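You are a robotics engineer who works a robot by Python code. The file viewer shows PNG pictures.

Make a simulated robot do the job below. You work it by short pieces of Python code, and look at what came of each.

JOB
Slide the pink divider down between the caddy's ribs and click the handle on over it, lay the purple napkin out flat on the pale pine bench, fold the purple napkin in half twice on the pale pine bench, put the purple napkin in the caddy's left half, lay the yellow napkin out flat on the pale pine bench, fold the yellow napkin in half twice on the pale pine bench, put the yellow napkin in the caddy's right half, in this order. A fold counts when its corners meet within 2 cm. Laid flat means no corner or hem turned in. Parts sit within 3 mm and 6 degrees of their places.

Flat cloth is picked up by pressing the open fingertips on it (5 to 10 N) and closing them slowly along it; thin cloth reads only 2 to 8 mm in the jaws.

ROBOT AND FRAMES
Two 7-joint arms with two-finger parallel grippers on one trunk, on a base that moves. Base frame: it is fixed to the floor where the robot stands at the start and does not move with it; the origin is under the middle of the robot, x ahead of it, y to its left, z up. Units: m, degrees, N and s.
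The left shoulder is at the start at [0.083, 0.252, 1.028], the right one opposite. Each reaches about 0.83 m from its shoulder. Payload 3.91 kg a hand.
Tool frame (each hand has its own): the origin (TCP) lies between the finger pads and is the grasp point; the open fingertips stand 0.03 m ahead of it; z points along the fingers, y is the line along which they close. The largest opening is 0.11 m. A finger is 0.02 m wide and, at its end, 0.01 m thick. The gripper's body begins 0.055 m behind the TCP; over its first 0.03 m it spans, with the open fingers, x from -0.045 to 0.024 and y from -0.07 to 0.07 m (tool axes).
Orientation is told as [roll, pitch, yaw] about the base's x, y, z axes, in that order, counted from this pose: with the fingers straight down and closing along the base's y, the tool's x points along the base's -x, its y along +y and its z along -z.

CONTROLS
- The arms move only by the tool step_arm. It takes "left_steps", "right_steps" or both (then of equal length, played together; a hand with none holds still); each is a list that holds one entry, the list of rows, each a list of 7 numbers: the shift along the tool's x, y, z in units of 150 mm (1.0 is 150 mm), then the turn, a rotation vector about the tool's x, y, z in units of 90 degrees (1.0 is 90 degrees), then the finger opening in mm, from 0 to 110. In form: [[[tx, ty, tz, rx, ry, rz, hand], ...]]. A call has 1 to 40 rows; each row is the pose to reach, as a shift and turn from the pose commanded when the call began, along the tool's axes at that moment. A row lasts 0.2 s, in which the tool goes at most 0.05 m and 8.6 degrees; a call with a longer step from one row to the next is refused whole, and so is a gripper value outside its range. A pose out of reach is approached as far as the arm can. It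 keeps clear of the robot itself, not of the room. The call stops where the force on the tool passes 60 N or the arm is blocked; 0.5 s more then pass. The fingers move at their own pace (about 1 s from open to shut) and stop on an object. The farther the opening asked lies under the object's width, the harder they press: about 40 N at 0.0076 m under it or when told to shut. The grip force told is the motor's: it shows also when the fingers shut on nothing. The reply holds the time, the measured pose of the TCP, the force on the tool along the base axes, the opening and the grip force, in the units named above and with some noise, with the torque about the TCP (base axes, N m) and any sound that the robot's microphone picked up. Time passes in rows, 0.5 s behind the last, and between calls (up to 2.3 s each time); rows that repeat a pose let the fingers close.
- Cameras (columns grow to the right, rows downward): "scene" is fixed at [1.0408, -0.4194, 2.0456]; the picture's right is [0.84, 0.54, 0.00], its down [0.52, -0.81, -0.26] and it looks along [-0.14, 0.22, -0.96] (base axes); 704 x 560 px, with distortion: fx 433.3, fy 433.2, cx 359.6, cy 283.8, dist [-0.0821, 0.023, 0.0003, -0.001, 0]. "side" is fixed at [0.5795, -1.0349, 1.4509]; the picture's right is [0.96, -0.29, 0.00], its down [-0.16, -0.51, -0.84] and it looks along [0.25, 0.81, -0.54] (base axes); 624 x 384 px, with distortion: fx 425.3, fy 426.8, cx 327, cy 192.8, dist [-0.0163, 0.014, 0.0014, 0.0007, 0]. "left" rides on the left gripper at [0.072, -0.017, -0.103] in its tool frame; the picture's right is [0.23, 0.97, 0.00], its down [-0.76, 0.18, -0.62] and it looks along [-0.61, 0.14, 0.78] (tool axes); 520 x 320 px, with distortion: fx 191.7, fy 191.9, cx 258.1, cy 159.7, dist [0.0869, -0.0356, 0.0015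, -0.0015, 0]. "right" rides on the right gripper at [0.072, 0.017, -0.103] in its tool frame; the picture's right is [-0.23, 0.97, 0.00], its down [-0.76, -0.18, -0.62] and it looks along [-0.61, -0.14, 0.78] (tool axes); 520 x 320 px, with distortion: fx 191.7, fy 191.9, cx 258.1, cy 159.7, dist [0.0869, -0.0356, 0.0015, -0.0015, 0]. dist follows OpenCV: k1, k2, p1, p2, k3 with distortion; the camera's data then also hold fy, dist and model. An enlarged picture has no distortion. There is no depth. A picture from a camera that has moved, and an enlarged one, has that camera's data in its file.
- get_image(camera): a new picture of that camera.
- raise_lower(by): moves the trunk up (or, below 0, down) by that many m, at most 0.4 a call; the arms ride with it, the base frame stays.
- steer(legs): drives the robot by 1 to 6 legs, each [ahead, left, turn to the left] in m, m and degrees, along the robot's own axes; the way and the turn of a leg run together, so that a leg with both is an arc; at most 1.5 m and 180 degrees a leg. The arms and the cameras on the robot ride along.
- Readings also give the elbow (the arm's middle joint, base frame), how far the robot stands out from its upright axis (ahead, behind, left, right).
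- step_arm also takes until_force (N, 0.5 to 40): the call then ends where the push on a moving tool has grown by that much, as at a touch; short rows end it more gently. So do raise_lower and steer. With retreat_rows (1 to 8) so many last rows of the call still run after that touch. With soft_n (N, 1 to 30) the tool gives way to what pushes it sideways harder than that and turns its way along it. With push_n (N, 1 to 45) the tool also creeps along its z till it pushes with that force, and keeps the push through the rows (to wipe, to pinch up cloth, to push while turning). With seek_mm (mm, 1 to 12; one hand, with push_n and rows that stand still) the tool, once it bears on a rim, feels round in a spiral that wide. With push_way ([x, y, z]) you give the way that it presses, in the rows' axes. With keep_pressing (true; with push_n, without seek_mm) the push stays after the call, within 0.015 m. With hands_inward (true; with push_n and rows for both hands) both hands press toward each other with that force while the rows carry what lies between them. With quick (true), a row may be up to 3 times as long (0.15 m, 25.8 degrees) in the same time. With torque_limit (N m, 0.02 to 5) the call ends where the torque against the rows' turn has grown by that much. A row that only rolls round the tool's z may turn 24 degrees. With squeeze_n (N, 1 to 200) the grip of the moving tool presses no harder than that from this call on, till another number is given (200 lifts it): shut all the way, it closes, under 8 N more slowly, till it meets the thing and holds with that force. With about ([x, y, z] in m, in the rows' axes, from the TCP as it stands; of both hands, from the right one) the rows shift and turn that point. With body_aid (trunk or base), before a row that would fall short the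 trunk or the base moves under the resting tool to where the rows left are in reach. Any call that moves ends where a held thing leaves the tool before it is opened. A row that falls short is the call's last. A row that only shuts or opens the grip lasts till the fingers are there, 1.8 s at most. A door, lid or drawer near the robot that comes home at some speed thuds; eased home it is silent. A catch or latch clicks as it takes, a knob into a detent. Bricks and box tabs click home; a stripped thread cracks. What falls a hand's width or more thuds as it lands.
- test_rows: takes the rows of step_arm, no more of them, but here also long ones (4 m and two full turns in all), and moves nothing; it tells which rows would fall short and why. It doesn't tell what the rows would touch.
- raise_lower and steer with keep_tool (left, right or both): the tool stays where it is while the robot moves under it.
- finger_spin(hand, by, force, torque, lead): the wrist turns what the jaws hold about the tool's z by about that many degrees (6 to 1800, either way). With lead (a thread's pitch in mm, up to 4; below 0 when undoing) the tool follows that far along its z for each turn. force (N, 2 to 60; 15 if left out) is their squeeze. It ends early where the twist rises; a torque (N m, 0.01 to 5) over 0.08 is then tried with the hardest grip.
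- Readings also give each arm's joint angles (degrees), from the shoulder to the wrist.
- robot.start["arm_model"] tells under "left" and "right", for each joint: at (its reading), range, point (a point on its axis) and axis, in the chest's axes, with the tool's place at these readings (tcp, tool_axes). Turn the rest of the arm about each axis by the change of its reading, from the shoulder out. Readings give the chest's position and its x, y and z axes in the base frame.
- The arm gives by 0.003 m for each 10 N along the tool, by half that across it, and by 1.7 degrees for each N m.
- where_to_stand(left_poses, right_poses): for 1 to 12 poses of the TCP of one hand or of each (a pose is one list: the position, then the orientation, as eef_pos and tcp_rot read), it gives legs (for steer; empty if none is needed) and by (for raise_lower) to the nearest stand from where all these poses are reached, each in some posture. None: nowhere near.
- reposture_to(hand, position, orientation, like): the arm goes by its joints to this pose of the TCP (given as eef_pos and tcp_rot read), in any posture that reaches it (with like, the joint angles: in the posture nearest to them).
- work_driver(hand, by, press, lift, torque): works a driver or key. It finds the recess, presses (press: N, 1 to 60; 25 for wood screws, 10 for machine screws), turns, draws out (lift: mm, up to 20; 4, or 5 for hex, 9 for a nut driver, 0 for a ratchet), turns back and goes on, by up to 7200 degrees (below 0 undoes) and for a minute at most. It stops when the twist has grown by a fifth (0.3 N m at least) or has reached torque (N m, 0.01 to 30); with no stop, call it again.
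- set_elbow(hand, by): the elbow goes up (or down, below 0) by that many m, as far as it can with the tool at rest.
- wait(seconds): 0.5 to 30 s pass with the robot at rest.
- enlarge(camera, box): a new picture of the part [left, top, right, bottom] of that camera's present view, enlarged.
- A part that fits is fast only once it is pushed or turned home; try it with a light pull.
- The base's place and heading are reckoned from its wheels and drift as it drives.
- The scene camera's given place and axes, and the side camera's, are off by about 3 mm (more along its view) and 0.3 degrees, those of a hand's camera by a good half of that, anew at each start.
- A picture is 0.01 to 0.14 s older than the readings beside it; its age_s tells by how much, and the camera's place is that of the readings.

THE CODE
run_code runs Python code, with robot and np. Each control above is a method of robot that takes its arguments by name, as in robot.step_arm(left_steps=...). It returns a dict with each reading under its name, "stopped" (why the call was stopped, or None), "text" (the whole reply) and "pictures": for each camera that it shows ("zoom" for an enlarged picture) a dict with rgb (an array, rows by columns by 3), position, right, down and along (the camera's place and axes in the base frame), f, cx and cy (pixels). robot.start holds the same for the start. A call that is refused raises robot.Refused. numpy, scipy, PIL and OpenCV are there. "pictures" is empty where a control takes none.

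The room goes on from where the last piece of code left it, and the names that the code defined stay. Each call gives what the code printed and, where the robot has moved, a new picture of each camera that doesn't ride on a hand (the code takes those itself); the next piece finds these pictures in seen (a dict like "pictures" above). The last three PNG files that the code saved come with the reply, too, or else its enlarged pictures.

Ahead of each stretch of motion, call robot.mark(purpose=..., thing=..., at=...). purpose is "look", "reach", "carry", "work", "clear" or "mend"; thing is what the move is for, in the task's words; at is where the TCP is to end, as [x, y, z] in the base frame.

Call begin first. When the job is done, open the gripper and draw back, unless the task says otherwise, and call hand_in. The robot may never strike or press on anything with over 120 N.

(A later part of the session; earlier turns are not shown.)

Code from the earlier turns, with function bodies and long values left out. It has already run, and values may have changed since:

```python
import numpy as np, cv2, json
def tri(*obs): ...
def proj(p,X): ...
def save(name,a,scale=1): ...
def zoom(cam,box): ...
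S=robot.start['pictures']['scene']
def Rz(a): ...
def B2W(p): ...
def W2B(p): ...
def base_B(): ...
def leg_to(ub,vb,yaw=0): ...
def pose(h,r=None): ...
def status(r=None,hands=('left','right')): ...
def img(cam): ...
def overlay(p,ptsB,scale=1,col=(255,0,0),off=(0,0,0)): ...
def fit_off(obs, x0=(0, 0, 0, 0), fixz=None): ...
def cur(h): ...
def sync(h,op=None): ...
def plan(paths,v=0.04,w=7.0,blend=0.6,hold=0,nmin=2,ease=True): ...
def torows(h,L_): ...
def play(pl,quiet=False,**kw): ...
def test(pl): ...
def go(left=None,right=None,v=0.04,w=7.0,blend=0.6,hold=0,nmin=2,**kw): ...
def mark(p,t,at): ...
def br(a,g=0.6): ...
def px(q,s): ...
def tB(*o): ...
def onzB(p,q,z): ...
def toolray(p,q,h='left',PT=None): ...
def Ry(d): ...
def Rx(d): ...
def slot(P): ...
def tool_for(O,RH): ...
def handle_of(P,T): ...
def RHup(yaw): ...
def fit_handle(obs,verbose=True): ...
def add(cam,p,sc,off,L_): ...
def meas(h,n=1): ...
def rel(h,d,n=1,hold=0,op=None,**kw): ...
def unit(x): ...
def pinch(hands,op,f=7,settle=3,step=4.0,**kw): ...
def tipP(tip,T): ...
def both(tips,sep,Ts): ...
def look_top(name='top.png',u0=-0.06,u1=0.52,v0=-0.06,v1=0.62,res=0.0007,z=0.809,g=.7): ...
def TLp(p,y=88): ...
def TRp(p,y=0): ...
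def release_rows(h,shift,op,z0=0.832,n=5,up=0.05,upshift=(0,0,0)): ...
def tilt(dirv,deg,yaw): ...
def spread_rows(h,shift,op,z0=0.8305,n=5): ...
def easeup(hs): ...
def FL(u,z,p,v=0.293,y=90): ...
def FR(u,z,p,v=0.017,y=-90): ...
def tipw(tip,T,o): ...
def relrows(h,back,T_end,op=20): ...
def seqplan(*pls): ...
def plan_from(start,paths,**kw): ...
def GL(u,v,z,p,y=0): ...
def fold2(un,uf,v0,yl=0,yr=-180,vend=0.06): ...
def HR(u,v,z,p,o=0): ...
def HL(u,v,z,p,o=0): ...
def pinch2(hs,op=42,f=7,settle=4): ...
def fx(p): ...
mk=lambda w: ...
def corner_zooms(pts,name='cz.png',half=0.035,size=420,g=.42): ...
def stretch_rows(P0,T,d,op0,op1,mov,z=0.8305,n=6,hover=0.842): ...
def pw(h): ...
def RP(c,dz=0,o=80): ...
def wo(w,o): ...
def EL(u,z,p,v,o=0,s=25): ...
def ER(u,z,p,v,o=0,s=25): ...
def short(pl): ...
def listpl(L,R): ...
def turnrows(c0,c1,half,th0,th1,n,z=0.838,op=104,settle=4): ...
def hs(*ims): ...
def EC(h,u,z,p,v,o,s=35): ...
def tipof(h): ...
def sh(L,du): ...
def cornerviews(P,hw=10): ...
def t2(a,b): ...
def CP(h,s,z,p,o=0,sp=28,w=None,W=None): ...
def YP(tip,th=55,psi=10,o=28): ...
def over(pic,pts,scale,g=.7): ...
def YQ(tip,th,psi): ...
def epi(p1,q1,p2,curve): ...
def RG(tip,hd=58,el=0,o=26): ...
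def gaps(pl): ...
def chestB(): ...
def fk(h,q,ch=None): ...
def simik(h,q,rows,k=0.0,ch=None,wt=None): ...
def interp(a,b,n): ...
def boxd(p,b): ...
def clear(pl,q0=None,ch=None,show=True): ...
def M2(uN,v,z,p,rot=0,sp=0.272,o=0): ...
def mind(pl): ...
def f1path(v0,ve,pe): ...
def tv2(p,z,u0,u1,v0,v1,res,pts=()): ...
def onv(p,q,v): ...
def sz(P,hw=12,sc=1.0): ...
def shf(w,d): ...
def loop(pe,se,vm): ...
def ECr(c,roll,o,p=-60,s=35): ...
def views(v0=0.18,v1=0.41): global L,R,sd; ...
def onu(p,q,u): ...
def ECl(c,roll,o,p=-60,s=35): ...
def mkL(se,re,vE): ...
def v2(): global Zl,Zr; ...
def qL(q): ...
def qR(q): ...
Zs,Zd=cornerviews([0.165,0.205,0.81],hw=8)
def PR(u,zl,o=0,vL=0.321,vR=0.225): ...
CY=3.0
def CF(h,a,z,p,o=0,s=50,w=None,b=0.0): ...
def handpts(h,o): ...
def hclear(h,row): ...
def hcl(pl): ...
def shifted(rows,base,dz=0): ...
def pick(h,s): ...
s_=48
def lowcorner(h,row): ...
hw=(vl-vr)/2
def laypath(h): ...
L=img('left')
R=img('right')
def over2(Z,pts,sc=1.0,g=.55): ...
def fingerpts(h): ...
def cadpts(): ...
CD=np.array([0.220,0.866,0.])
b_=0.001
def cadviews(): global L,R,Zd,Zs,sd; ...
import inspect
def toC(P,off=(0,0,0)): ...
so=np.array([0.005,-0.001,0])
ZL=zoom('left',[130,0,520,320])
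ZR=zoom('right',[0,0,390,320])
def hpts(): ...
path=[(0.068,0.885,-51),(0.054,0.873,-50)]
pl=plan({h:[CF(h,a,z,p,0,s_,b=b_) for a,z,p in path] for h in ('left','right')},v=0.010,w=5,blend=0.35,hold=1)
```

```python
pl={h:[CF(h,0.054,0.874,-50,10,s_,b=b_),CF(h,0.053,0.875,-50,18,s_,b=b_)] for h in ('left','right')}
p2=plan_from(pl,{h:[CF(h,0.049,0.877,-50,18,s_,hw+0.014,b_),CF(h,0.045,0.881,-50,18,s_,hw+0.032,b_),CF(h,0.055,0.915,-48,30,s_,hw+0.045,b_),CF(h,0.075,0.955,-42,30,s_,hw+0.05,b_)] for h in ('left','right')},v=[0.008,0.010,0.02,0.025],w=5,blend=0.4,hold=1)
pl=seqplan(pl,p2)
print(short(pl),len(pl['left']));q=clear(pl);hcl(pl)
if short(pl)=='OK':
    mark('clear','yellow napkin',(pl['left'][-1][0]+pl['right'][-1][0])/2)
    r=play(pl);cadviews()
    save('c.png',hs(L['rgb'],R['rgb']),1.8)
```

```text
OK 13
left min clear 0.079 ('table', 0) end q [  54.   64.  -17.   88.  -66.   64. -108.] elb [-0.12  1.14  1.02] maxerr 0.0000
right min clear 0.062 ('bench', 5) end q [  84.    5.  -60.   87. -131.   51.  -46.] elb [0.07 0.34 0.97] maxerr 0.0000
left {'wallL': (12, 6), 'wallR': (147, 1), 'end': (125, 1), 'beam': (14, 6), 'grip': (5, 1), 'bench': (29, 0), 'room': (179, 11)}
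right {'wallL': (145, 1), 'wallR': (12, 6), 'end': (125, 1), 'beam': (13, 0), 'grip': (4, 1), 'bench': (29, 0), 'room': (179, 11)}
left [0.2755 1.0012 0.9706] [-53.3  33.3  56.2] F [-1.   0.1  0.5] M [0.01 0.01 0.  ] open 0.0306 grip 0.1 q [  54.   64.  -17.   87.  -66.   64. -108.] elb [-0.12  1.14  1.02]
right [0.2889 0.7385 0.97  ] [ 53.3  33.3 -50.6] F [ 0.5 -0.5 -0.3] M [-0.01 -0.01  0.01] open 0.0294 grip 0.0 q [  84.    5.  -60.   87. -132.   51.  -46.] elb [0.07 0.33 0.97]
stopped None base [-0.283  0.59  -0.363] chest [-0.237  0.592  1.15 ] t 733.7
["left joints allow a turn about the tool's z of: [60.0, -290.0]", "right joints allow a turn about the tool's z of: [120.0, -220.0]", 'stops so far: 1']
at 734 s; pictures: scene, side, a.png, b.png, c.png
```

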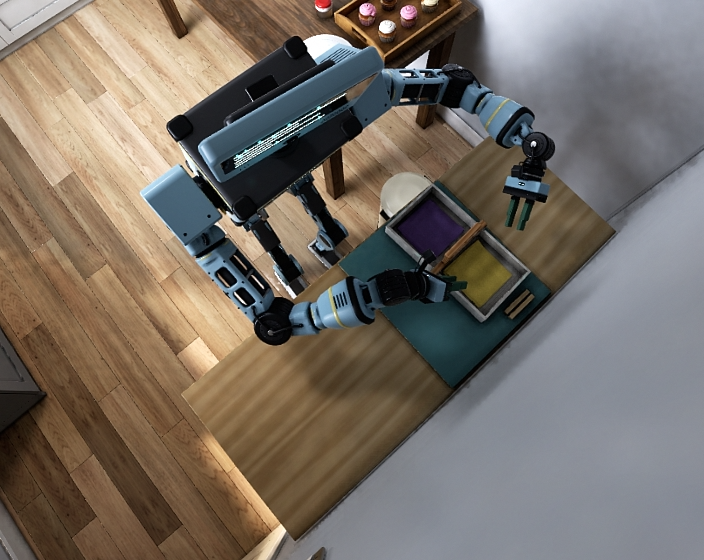

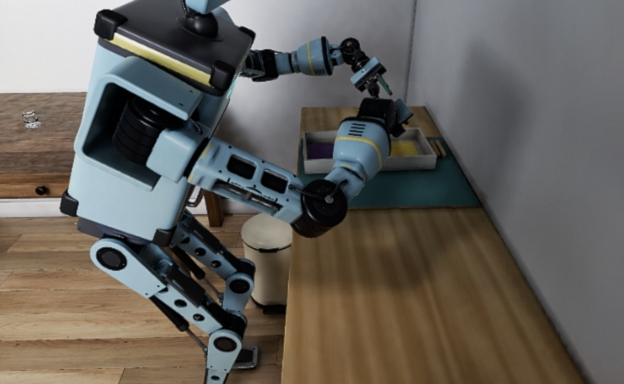

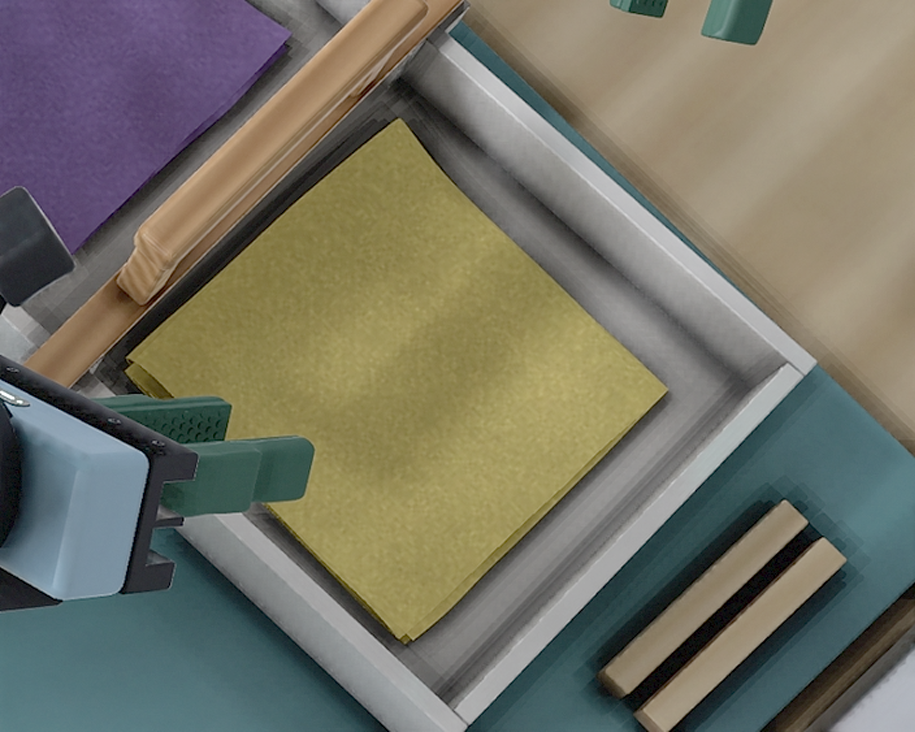

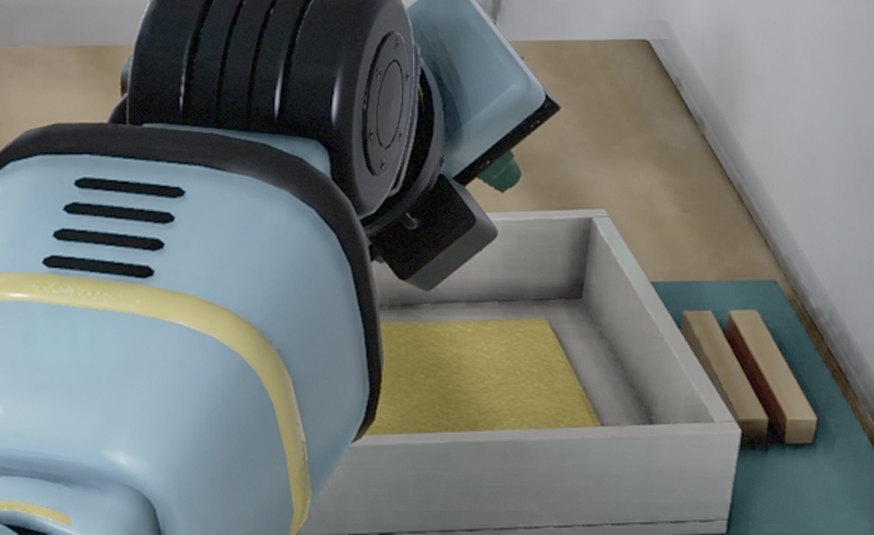

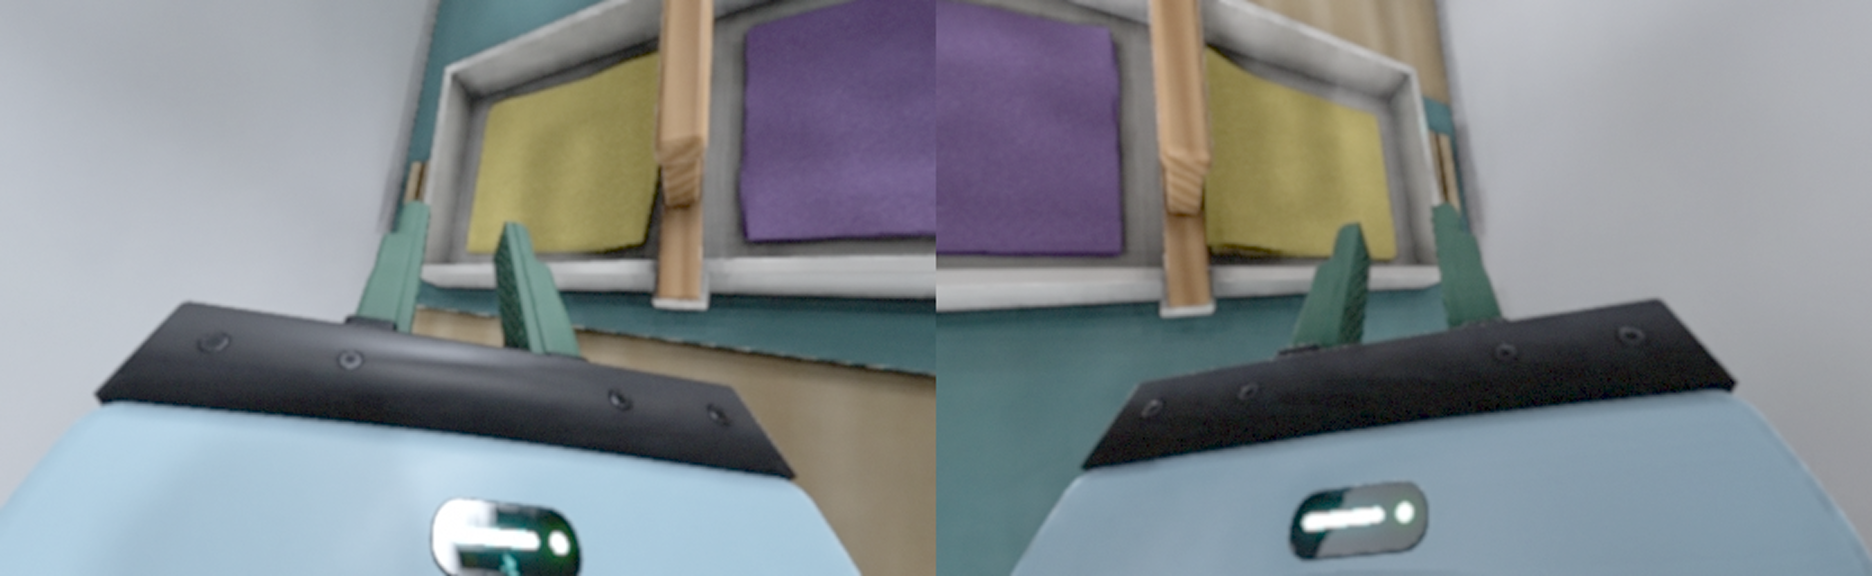

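```python
Rc=Rz(np.radians(CY))
def C2O(a,b,z=0.815): return CD+Rc@np.array([a,b,z])
def zs(P,hwp=9):
    c=proj(S,[B2W(P-so)])[0];return zoom('scene',[c[0]-hwp,c[1]-0.8*hwp,c[0]+hwp,c[1]+0.8*hwp])
def zh(cam,I,P,hwp=22):
    c=proj(I,[B2W(P)])[0];return zoom(cam,[c[0]-hwp,c[1]-0.62*hwp,c[0]+hwp,c[1]+0.62*hwp])
Y1=zs(C2O(0.150,-0.07));Y2=zs(C2O(0.16,0.065));Y3=zh('right',R,C2O(0.15,-0.07),26);Y4=zh('left',L,C2O(0.16,0.07),26)
def enh(im):
    x=im.astype(float);lo,hi=np.percentile(x,1),np.percentile(x,99.5);return (np.clip((x-lo)/(hi-lo),0,1)**0.8*255).astype(np.uint8)
save('a.png',np.hstack([enh(Y1['rgb']),enh(Y2['rgb'])]),1)
save('b.png',np.hstack([enh(Y3['rgb'])[:310],enh(Y4['rgb'])[:310]]),1.5)
P3=zh('right',R,C2O(-0.045,-0.068),30);P4=zh('left',L,C2O(-0.045,0.068),30)
save('c.png',np.hstack([enh(P3['rgb'])[:310],enh(P4['rgb'])[:310]]),1.5)
```

```text
at 734 s; pictures: a.png, b.png, c.png
```

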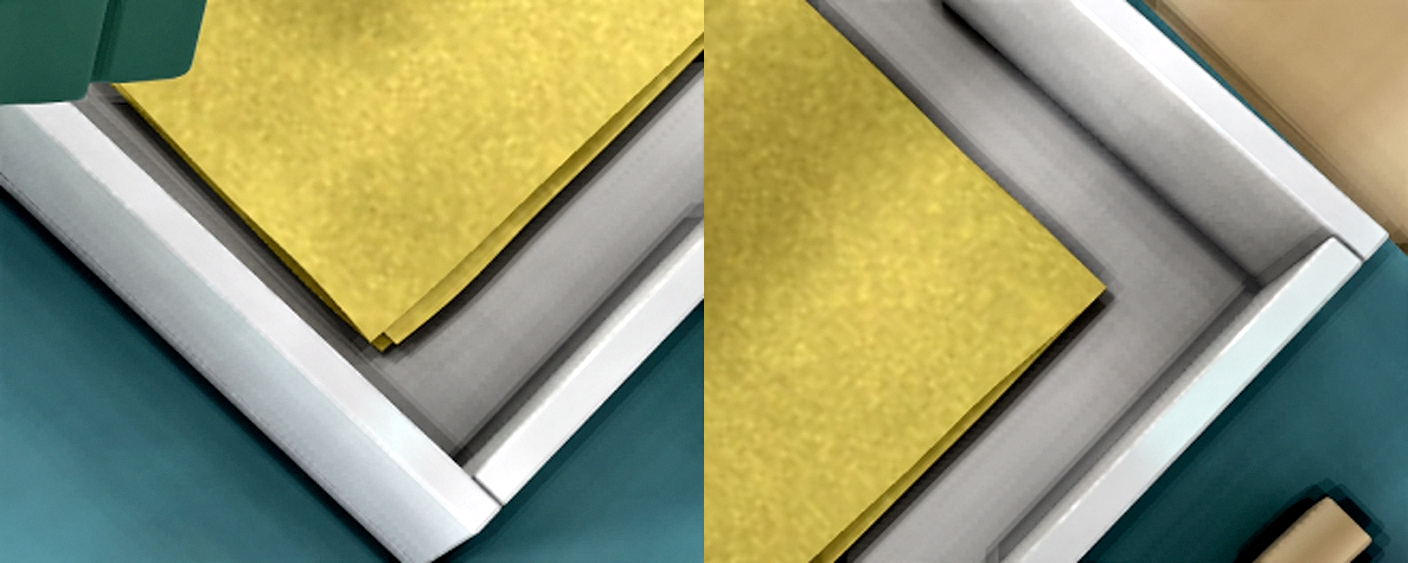

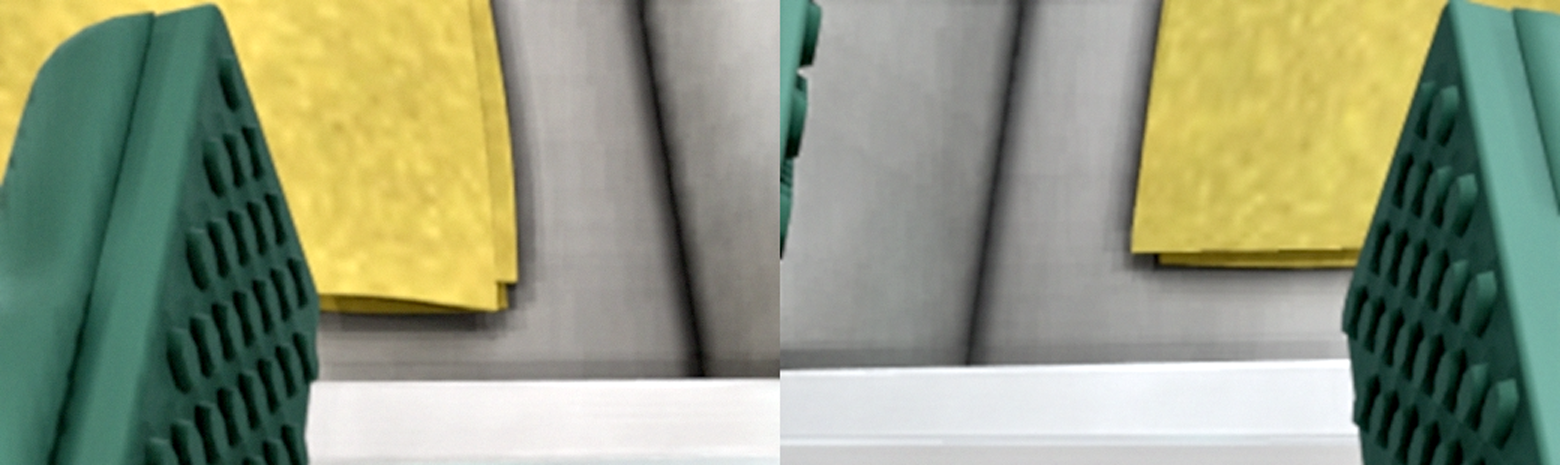

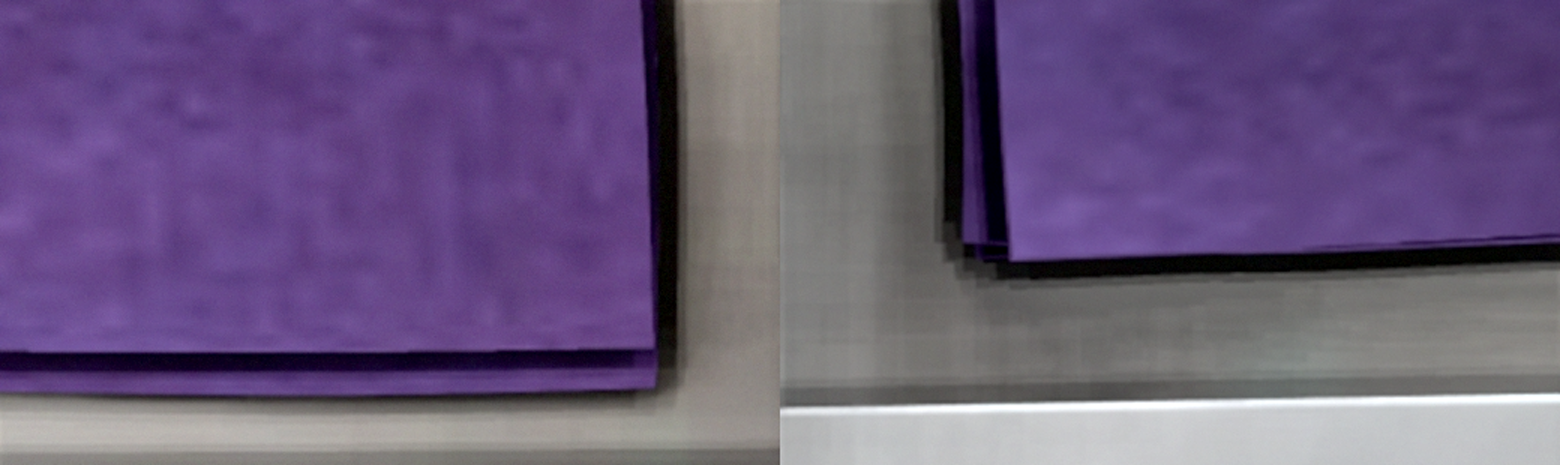

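```python
def enh2(im,g=0.5):
    x=im.astype(float);lo,hi=np.percentile(x,0.5),np.percentile(x,99.5);return (np.clip((x-lo)/(hi-lo),0,1)**g*255).astype(np.uint8)
def avgz(cam,box,n=4):
    Zs_=[zoom(cam,box) for _ in range(n)];Z=dict(Zs_[0]);Z['rgb']=np.mean([z['rgb'] for z in Zs_],0).astype(np.uint8);return Z
def boxat(I,P,w):
    c=proj(I,[B2W(P)])[0];return [c[0]-w,c[1]-0.62*w,c[0]+w,c[1]+0.62*w]
pt=onzB(P4,px((1000-780,255),1.5),0.815);print(toC(pt))
A1=avgz('left',boxat(L,pt,14));A2=avgz('right',boxat(R,pt,14))
save('a.png',np.hstack([enh2(A1['rgb'])[:310],enh2(A2['rgb'])[:310]]),1.5)
yt=onzB(Y3,px((480,305),1.5),0.815);print(toC(yt))
B1=avgz('right',boxat(R,yt,14));B2=avgz('left',boxat(L,yt,14))
save('b.png',np.hstack([enh2(B1['rgb'],.7)[:310],enh2(B2['rgb'],.7)[:310]]),1.5)
A3=avgz('scene',boxat(S,pt-so,9));sd=img('side');A4=avgz('side',boxat(sd,pt-so,9))
save('c.png',np.hstack([enh2(A3['rgb'])[:380],enh2(A4['rgb'])[:380]]),1.1)
print(A1['rgb'].shape,A3['rgb'].shape,A4['rgb'].shape)
for n,q in (('L4',(497,309)),('L3',(517,282)),('L2',(507,309))): print('yellow',n,toC(onzB(Y3,px(q,1.5),0.815)))
for q in ((1133-780,253),(1160-780,266)): print('yellow fold side',toC(onzB(Y4,px(q,1.5),0.815)))
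for q in ((655,349),(655,388)): print('purple fold side',toC(onzB(P3,px(q,1.5),0.815)))
for q in ((1010-780,262),(984-780,260),(965-780,243)): print('purple tips',toC(onzB(P4,px(q,1.5),0.815)))
```

```text
[-0.0338  0.0682  0.815 ]
[ 0.1591 -0.0767  0.815 ]
(321, 520, 3) (563, 704, 3) (382, 624, 3)
yellow L4 [ 0.1613 -0.0771  0.815 ]
yellow L3 [ 0.1644 -0.074   0.815 ]
yellow L2 [ 0.1626 -0.0771  0.815 ]
yellow fold side [0.1658 0.0705 0.815 ]
yellow fold side [0.162  0.0721 0.815 ]
purple fold side [-0.0287 -0.0758  0.815 ]
purple fold side [-0.0288 -0.0791  0.815 ]
purple tips [-0.0345  0.0689  0.815 ]
purple tips [-0.0328  0.0686  0.815 ]
purple tips [-0.0315  0.0671  0.815 ]
at 734 s; pictures: a.png, b.png, c.png
```

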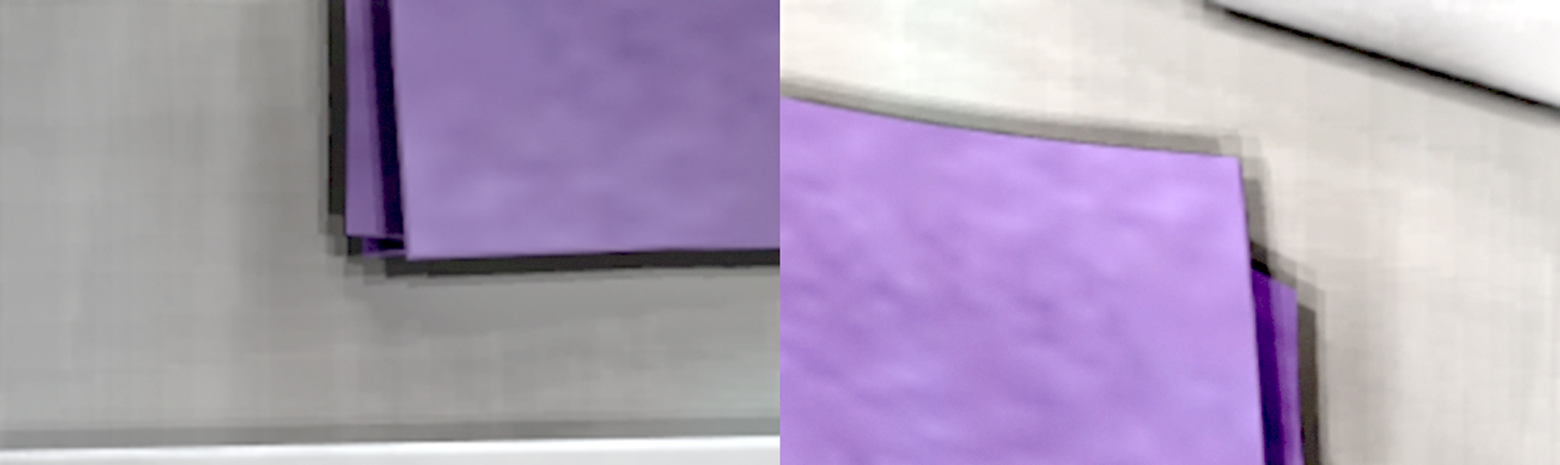

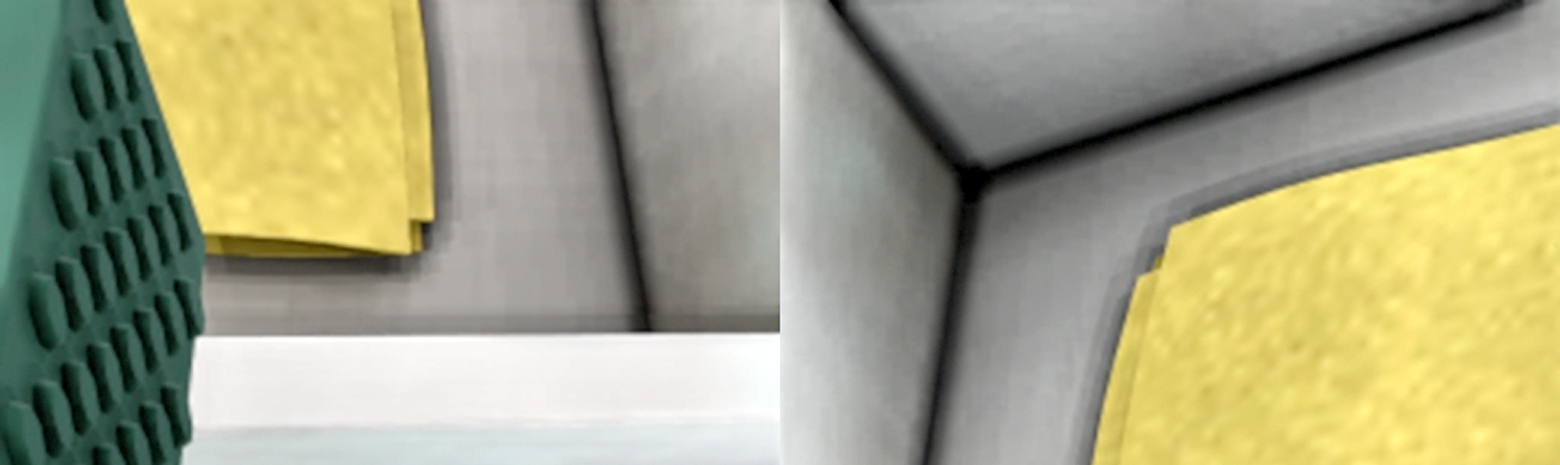

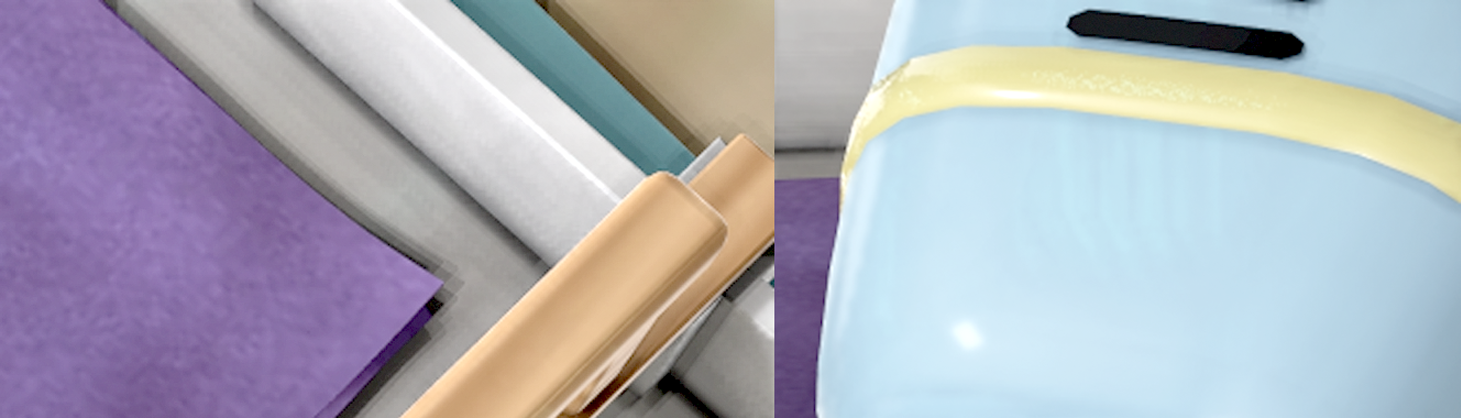

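```python
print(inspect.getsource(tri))
for n,a,b in (('top',(408,258),(1238-780,157)),('L3',(347,234),(1297-780,288))):
    try:
        X,e=tB((A1,*px(a,1.5)),(A2,*px(b,1.5)));print(n,toC(X),e)
    except Exception as ex:
        X,e=tB((A1,px(a,1.5)),(A2,px(b,1.5)));print(n,toC(X),e)
ims=[]
for a in (-0.05,-0.10,-0.15):
    Zq=avgz('left',boxat(L,C2O(a,0.067),24),6);ims.append(enh2(Zq['rgb'],.4)[90:250])
save('a.png',np.vstack(ims),2.4)
ims=[]
for a in (0.135,0.085,0.04):
    Zq=avgz('right',boxat(R,C2O(a,-0.076),24),6);ims.append(enh2(Zq['rgb'],.6)[90:250])
save('b.png',np.vstack(ims),2.4)
```

```text
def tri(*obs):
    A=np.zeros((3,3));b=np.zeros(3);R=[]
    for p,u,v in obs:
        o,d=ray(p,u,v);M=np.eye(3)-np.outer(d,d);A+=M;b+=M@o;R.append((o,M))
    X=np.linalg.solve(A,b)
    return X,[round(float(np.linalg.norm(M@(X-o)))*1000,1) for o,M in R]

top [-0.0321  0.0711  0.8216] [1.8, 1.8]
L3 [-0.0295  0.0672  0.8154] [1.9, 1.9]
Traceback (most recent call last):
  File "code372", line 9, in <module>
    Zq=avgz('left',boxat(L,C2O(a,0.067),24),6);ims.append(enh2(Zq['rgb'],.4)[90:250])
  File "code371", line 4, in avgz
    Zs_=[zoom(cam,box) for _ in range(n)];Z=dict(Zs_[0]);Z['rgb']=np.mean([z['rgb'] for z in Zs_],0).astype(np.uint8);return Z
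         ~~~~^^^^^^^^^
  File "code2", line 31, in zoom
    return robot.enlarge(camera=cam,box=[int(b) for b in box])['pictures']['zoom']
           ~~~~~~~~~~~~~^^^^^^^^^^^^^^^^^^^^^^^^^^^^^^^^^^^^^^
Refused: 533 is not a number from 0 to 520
at 734 s; pictures: 1691_zoom.png, 1692_zoom.png, 1693_zoom.png
```

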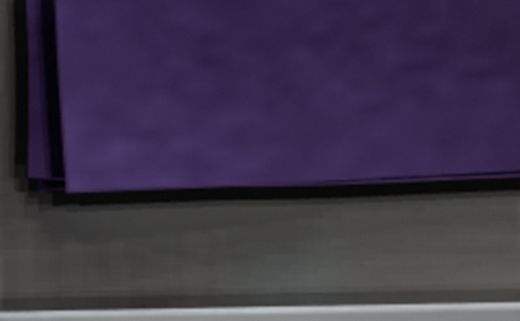

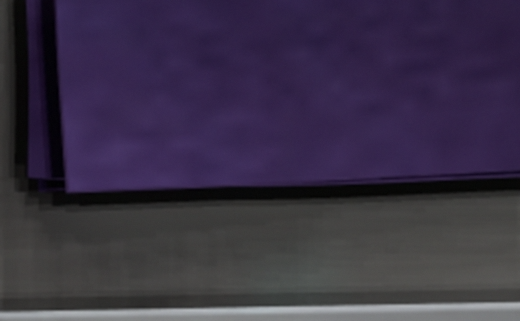

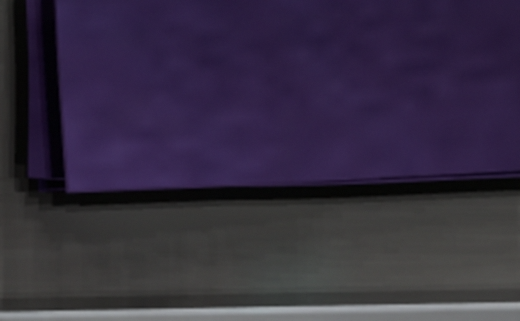

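```python
p=look_top('top.png',u0=-0.02,u1=0.44,v0=0.73,v1=1.0,res=0.0004,z=0.817,g=.5)
ims=[]
for a in (0.135,0.085,0.04):
    Zq=avgz('right',boxat(R,C2O(a,-0.076),24),4);ims.append(enh2(Zq['rgb'],.6)[90:250])
save('b.png',np.vstack(ims),2.2)
print('yellow crease right',toC(onzB(Zs,px((127,358),1.3),0.822),so),'inner',toC(onzB(Zs,px((126,370),1.3),0.819),so),'crease left',toC(onzB(Zs,px((400,118),1.3),0.825),so),'L4 tip',toC(onzB(Zs,px((398,640),1.3),0.815),so),'left far',toC(onzB(Zs,px((667,391),1.3),0.815),so))
Zp=zs(C2O(-0.10,0.0),38);save('a.png',enh2(Zp['rgb'],.6),1.5)
```

```text
yellow crease right [ 0.0125 -0.0694  0.822 ] inner [ 0.0153 -0.0722  0.819 ] crease left [0.0214 0.0779 0.825 ] L4 tip [ 0.159  -0.0763  0.815 ] left far [0.1671 0.0713 0.815 ]
at 734 s; pictures: top.png, b.png, a.png
```

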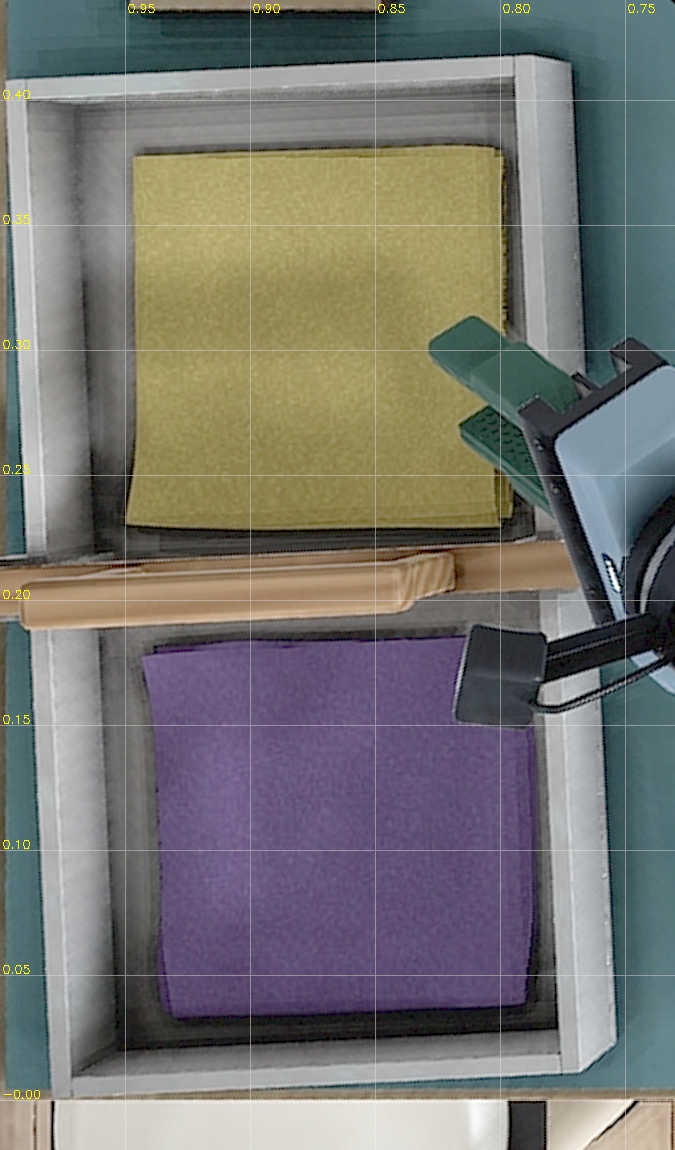

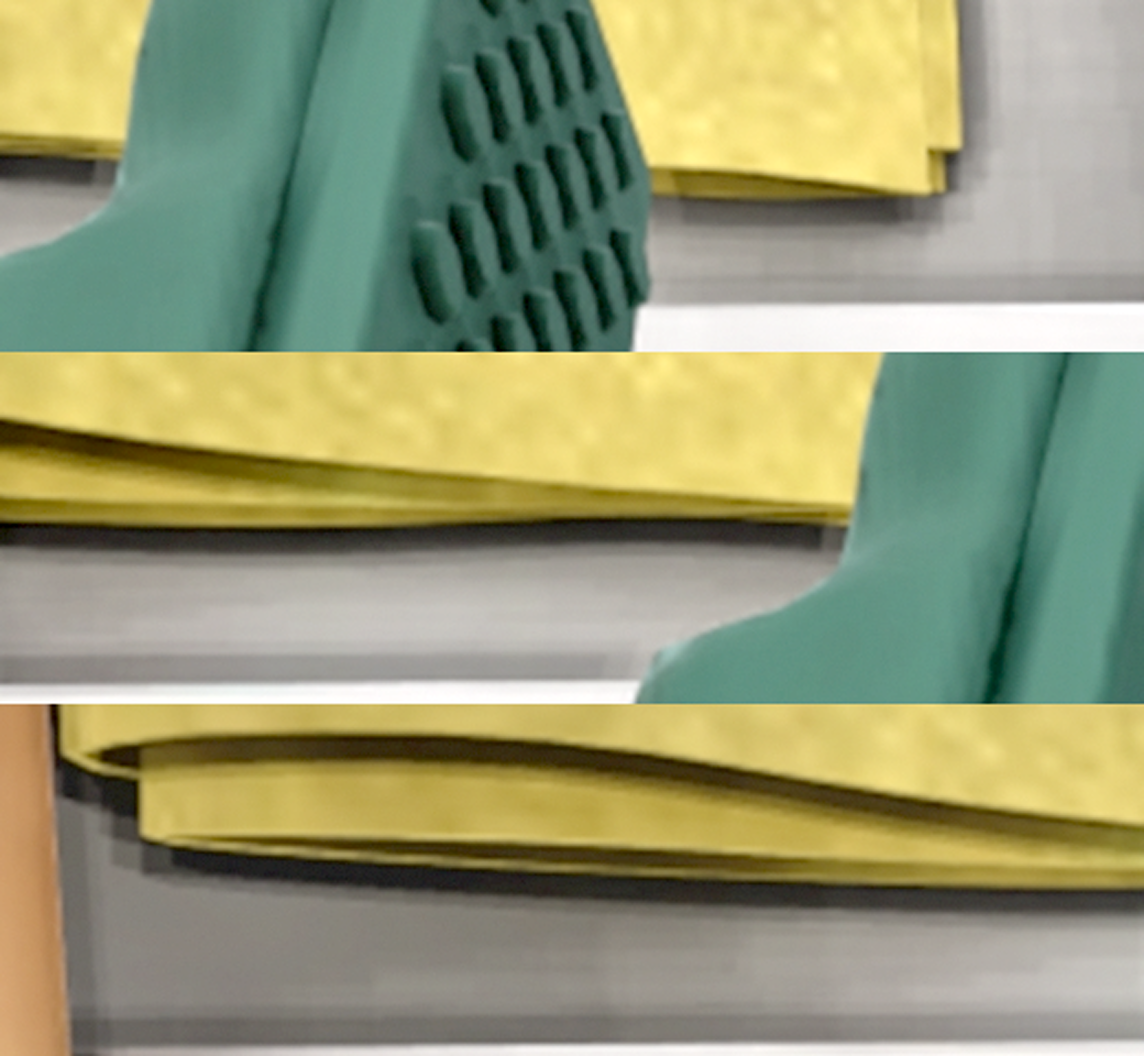

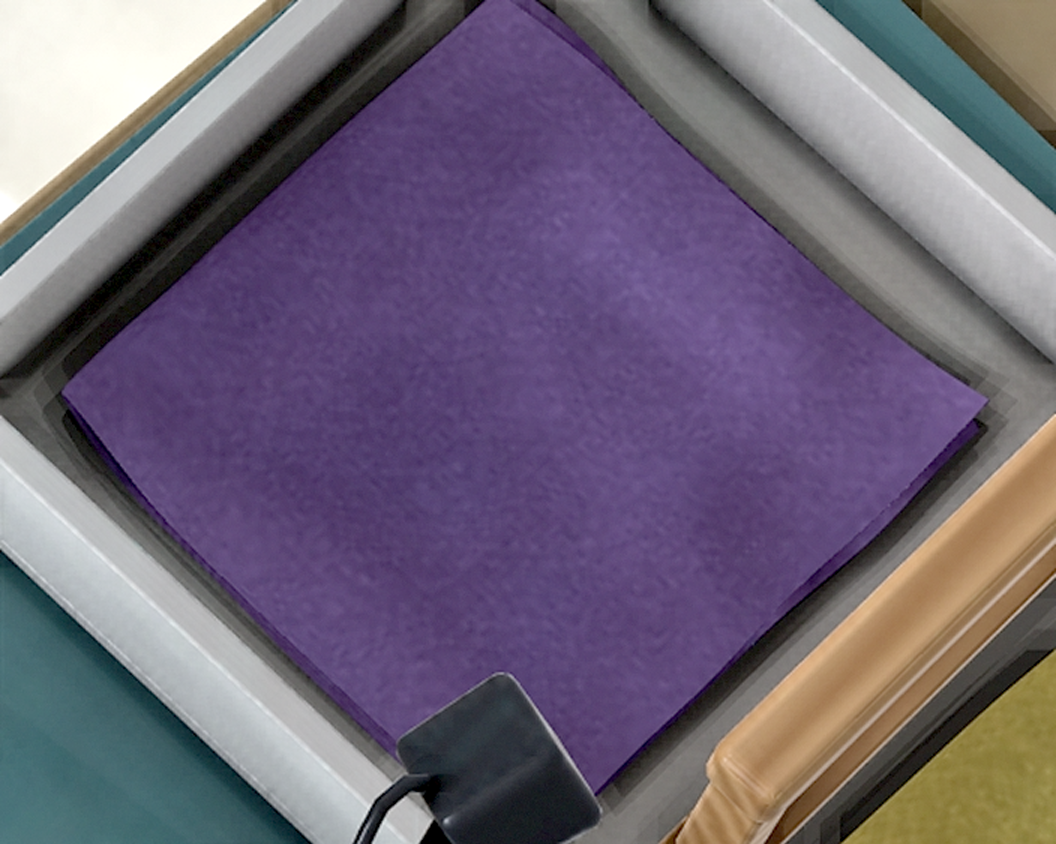

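```python
pl=plan({'left':[EL(0.26,1.02,-38,0.965,70,42),EL(0.13,1.10,-30,0.84,70,32)],'right':[ER(0.27,1.02,-38,0.72,70,42),ER(0.13,1.10,-30,0.50,70,32)]},v=0.04,w=7,blend=0.8)
print(short(pl),len(pl['left']),mind(pl).min());q=clear(pl);hcl(pl)
if short(pl)=='OK':
    mark('clear','caddy',pl['left'][-1][0])
    r=play(pl)
    p=look_top('top.png',u0=-0.04,u1=0.50,v0=0.70,v1=1.03,res=0.0006,z=0.83,g=.55)
    sd=img('side');save('b.png',br(sz([0.22,0.865,0.85],48)['rgb'],.6),1.6)
```

```text
OK 11 0.264
left min clear 0.138 ('table', 0) end q [ 77.  75. -19. 134. -77.  77. -42.] elb [-0.13  1.16  1.1 ] maxerr 0.0000
right min clear 0.116 ('bench', 0) end q [  93.   36.  -34.  138. -102.   99.  -13.] elb [0.05 0.16 1.05] maxerr 0.0000
left {'wallL': (80, 0), 'wallR': (214, 0), 'end': (159, 0), 'beam': (77, 0), 'grip': (39, 0), 'bench': (121, 0), 'room': (180, 0)}
right {'wallL': (218, 0), 'wallR': (81, 0), 'end': (160, 0), 'beam': (77, 0), 'grip': (42, 0), 'bench': (121, 0), 'room': (180, 0)}
left [0.1188 0.8577 1.1193] [-34.5  27.2  72.5] F [ 0.1 -0.5 -0.3] M [-0.    0.01 -0.01] open 0.0704 grip 0.0 q [ 76.  76. -18. 134. -78.  77. -43.] elb [-0.13  1.16  1.1 ]
right [0.1174 0.4846 1.1223] [ 34.4  27.2 -72.7] F [-0.1 -0.7  0. ] M [-0.06  0.02 -0.02] open 0.0697 grip 0.1 q [  94.   36.  -36.  138. -102.   98.  -12.] elb [0.05 0.16 1.06]
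stopped None base [-0.283  0.59  -0.363] chest [-0.237  0.592  1.15 ] t 736.3
["left joints allow a turn about the tool's z of: [130.0, -210.0]", "right joints allow a turn about the tool's z of: [190.0, -160.0]", 'stops so far: 1']
at 736 s; pictures: scene, side, top.png, b.png
```

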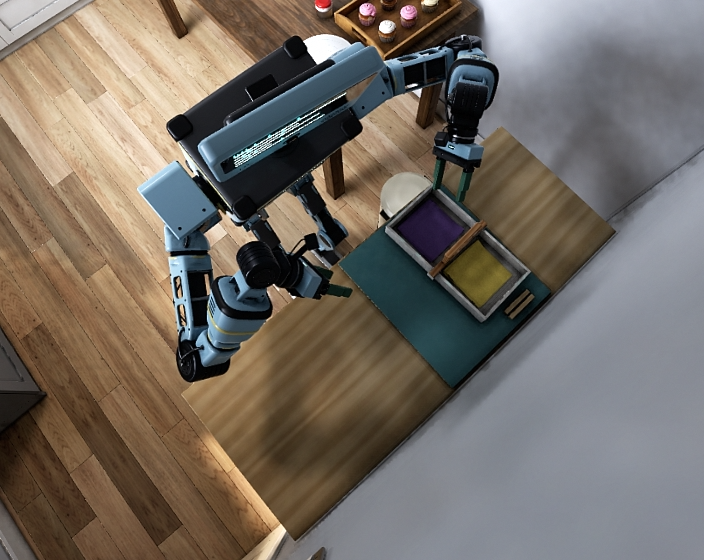

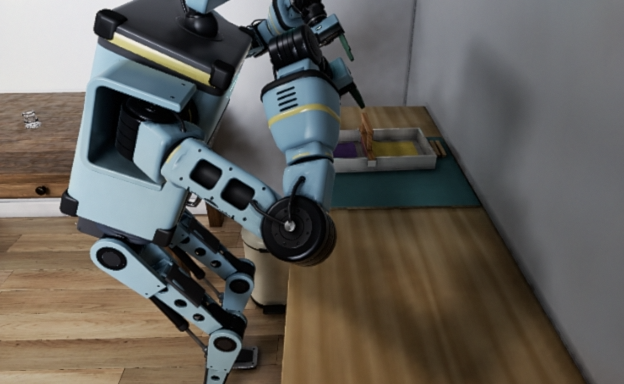

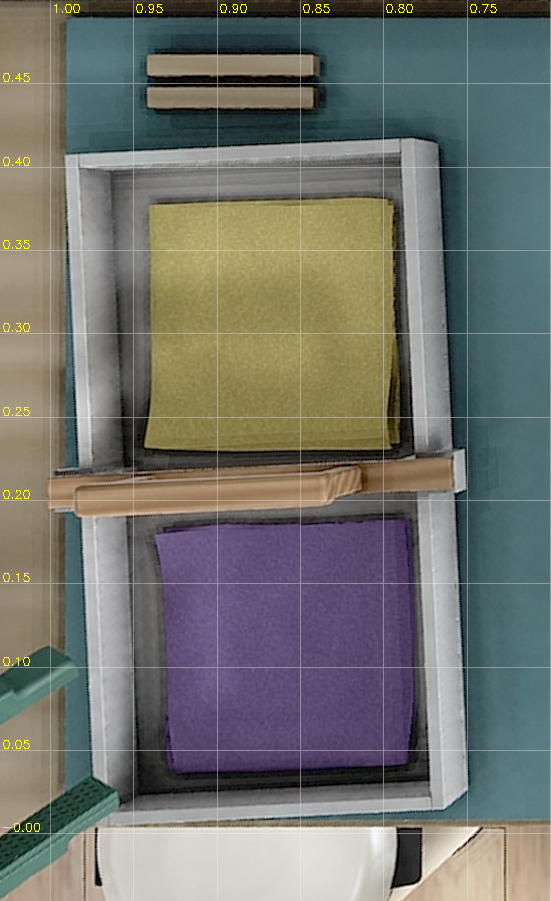

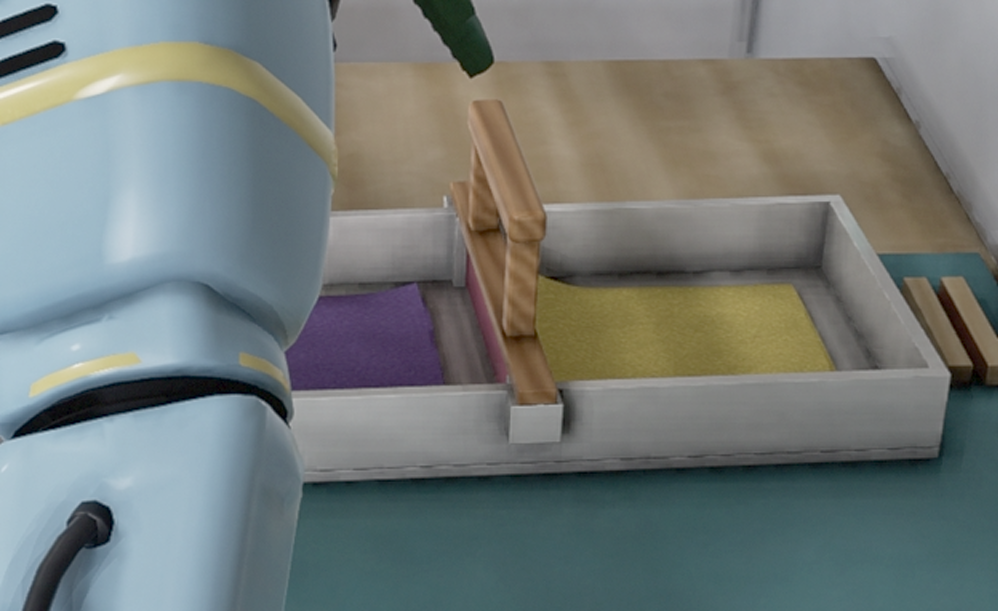

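Request:
hand_in()

```text
Handed in.
```

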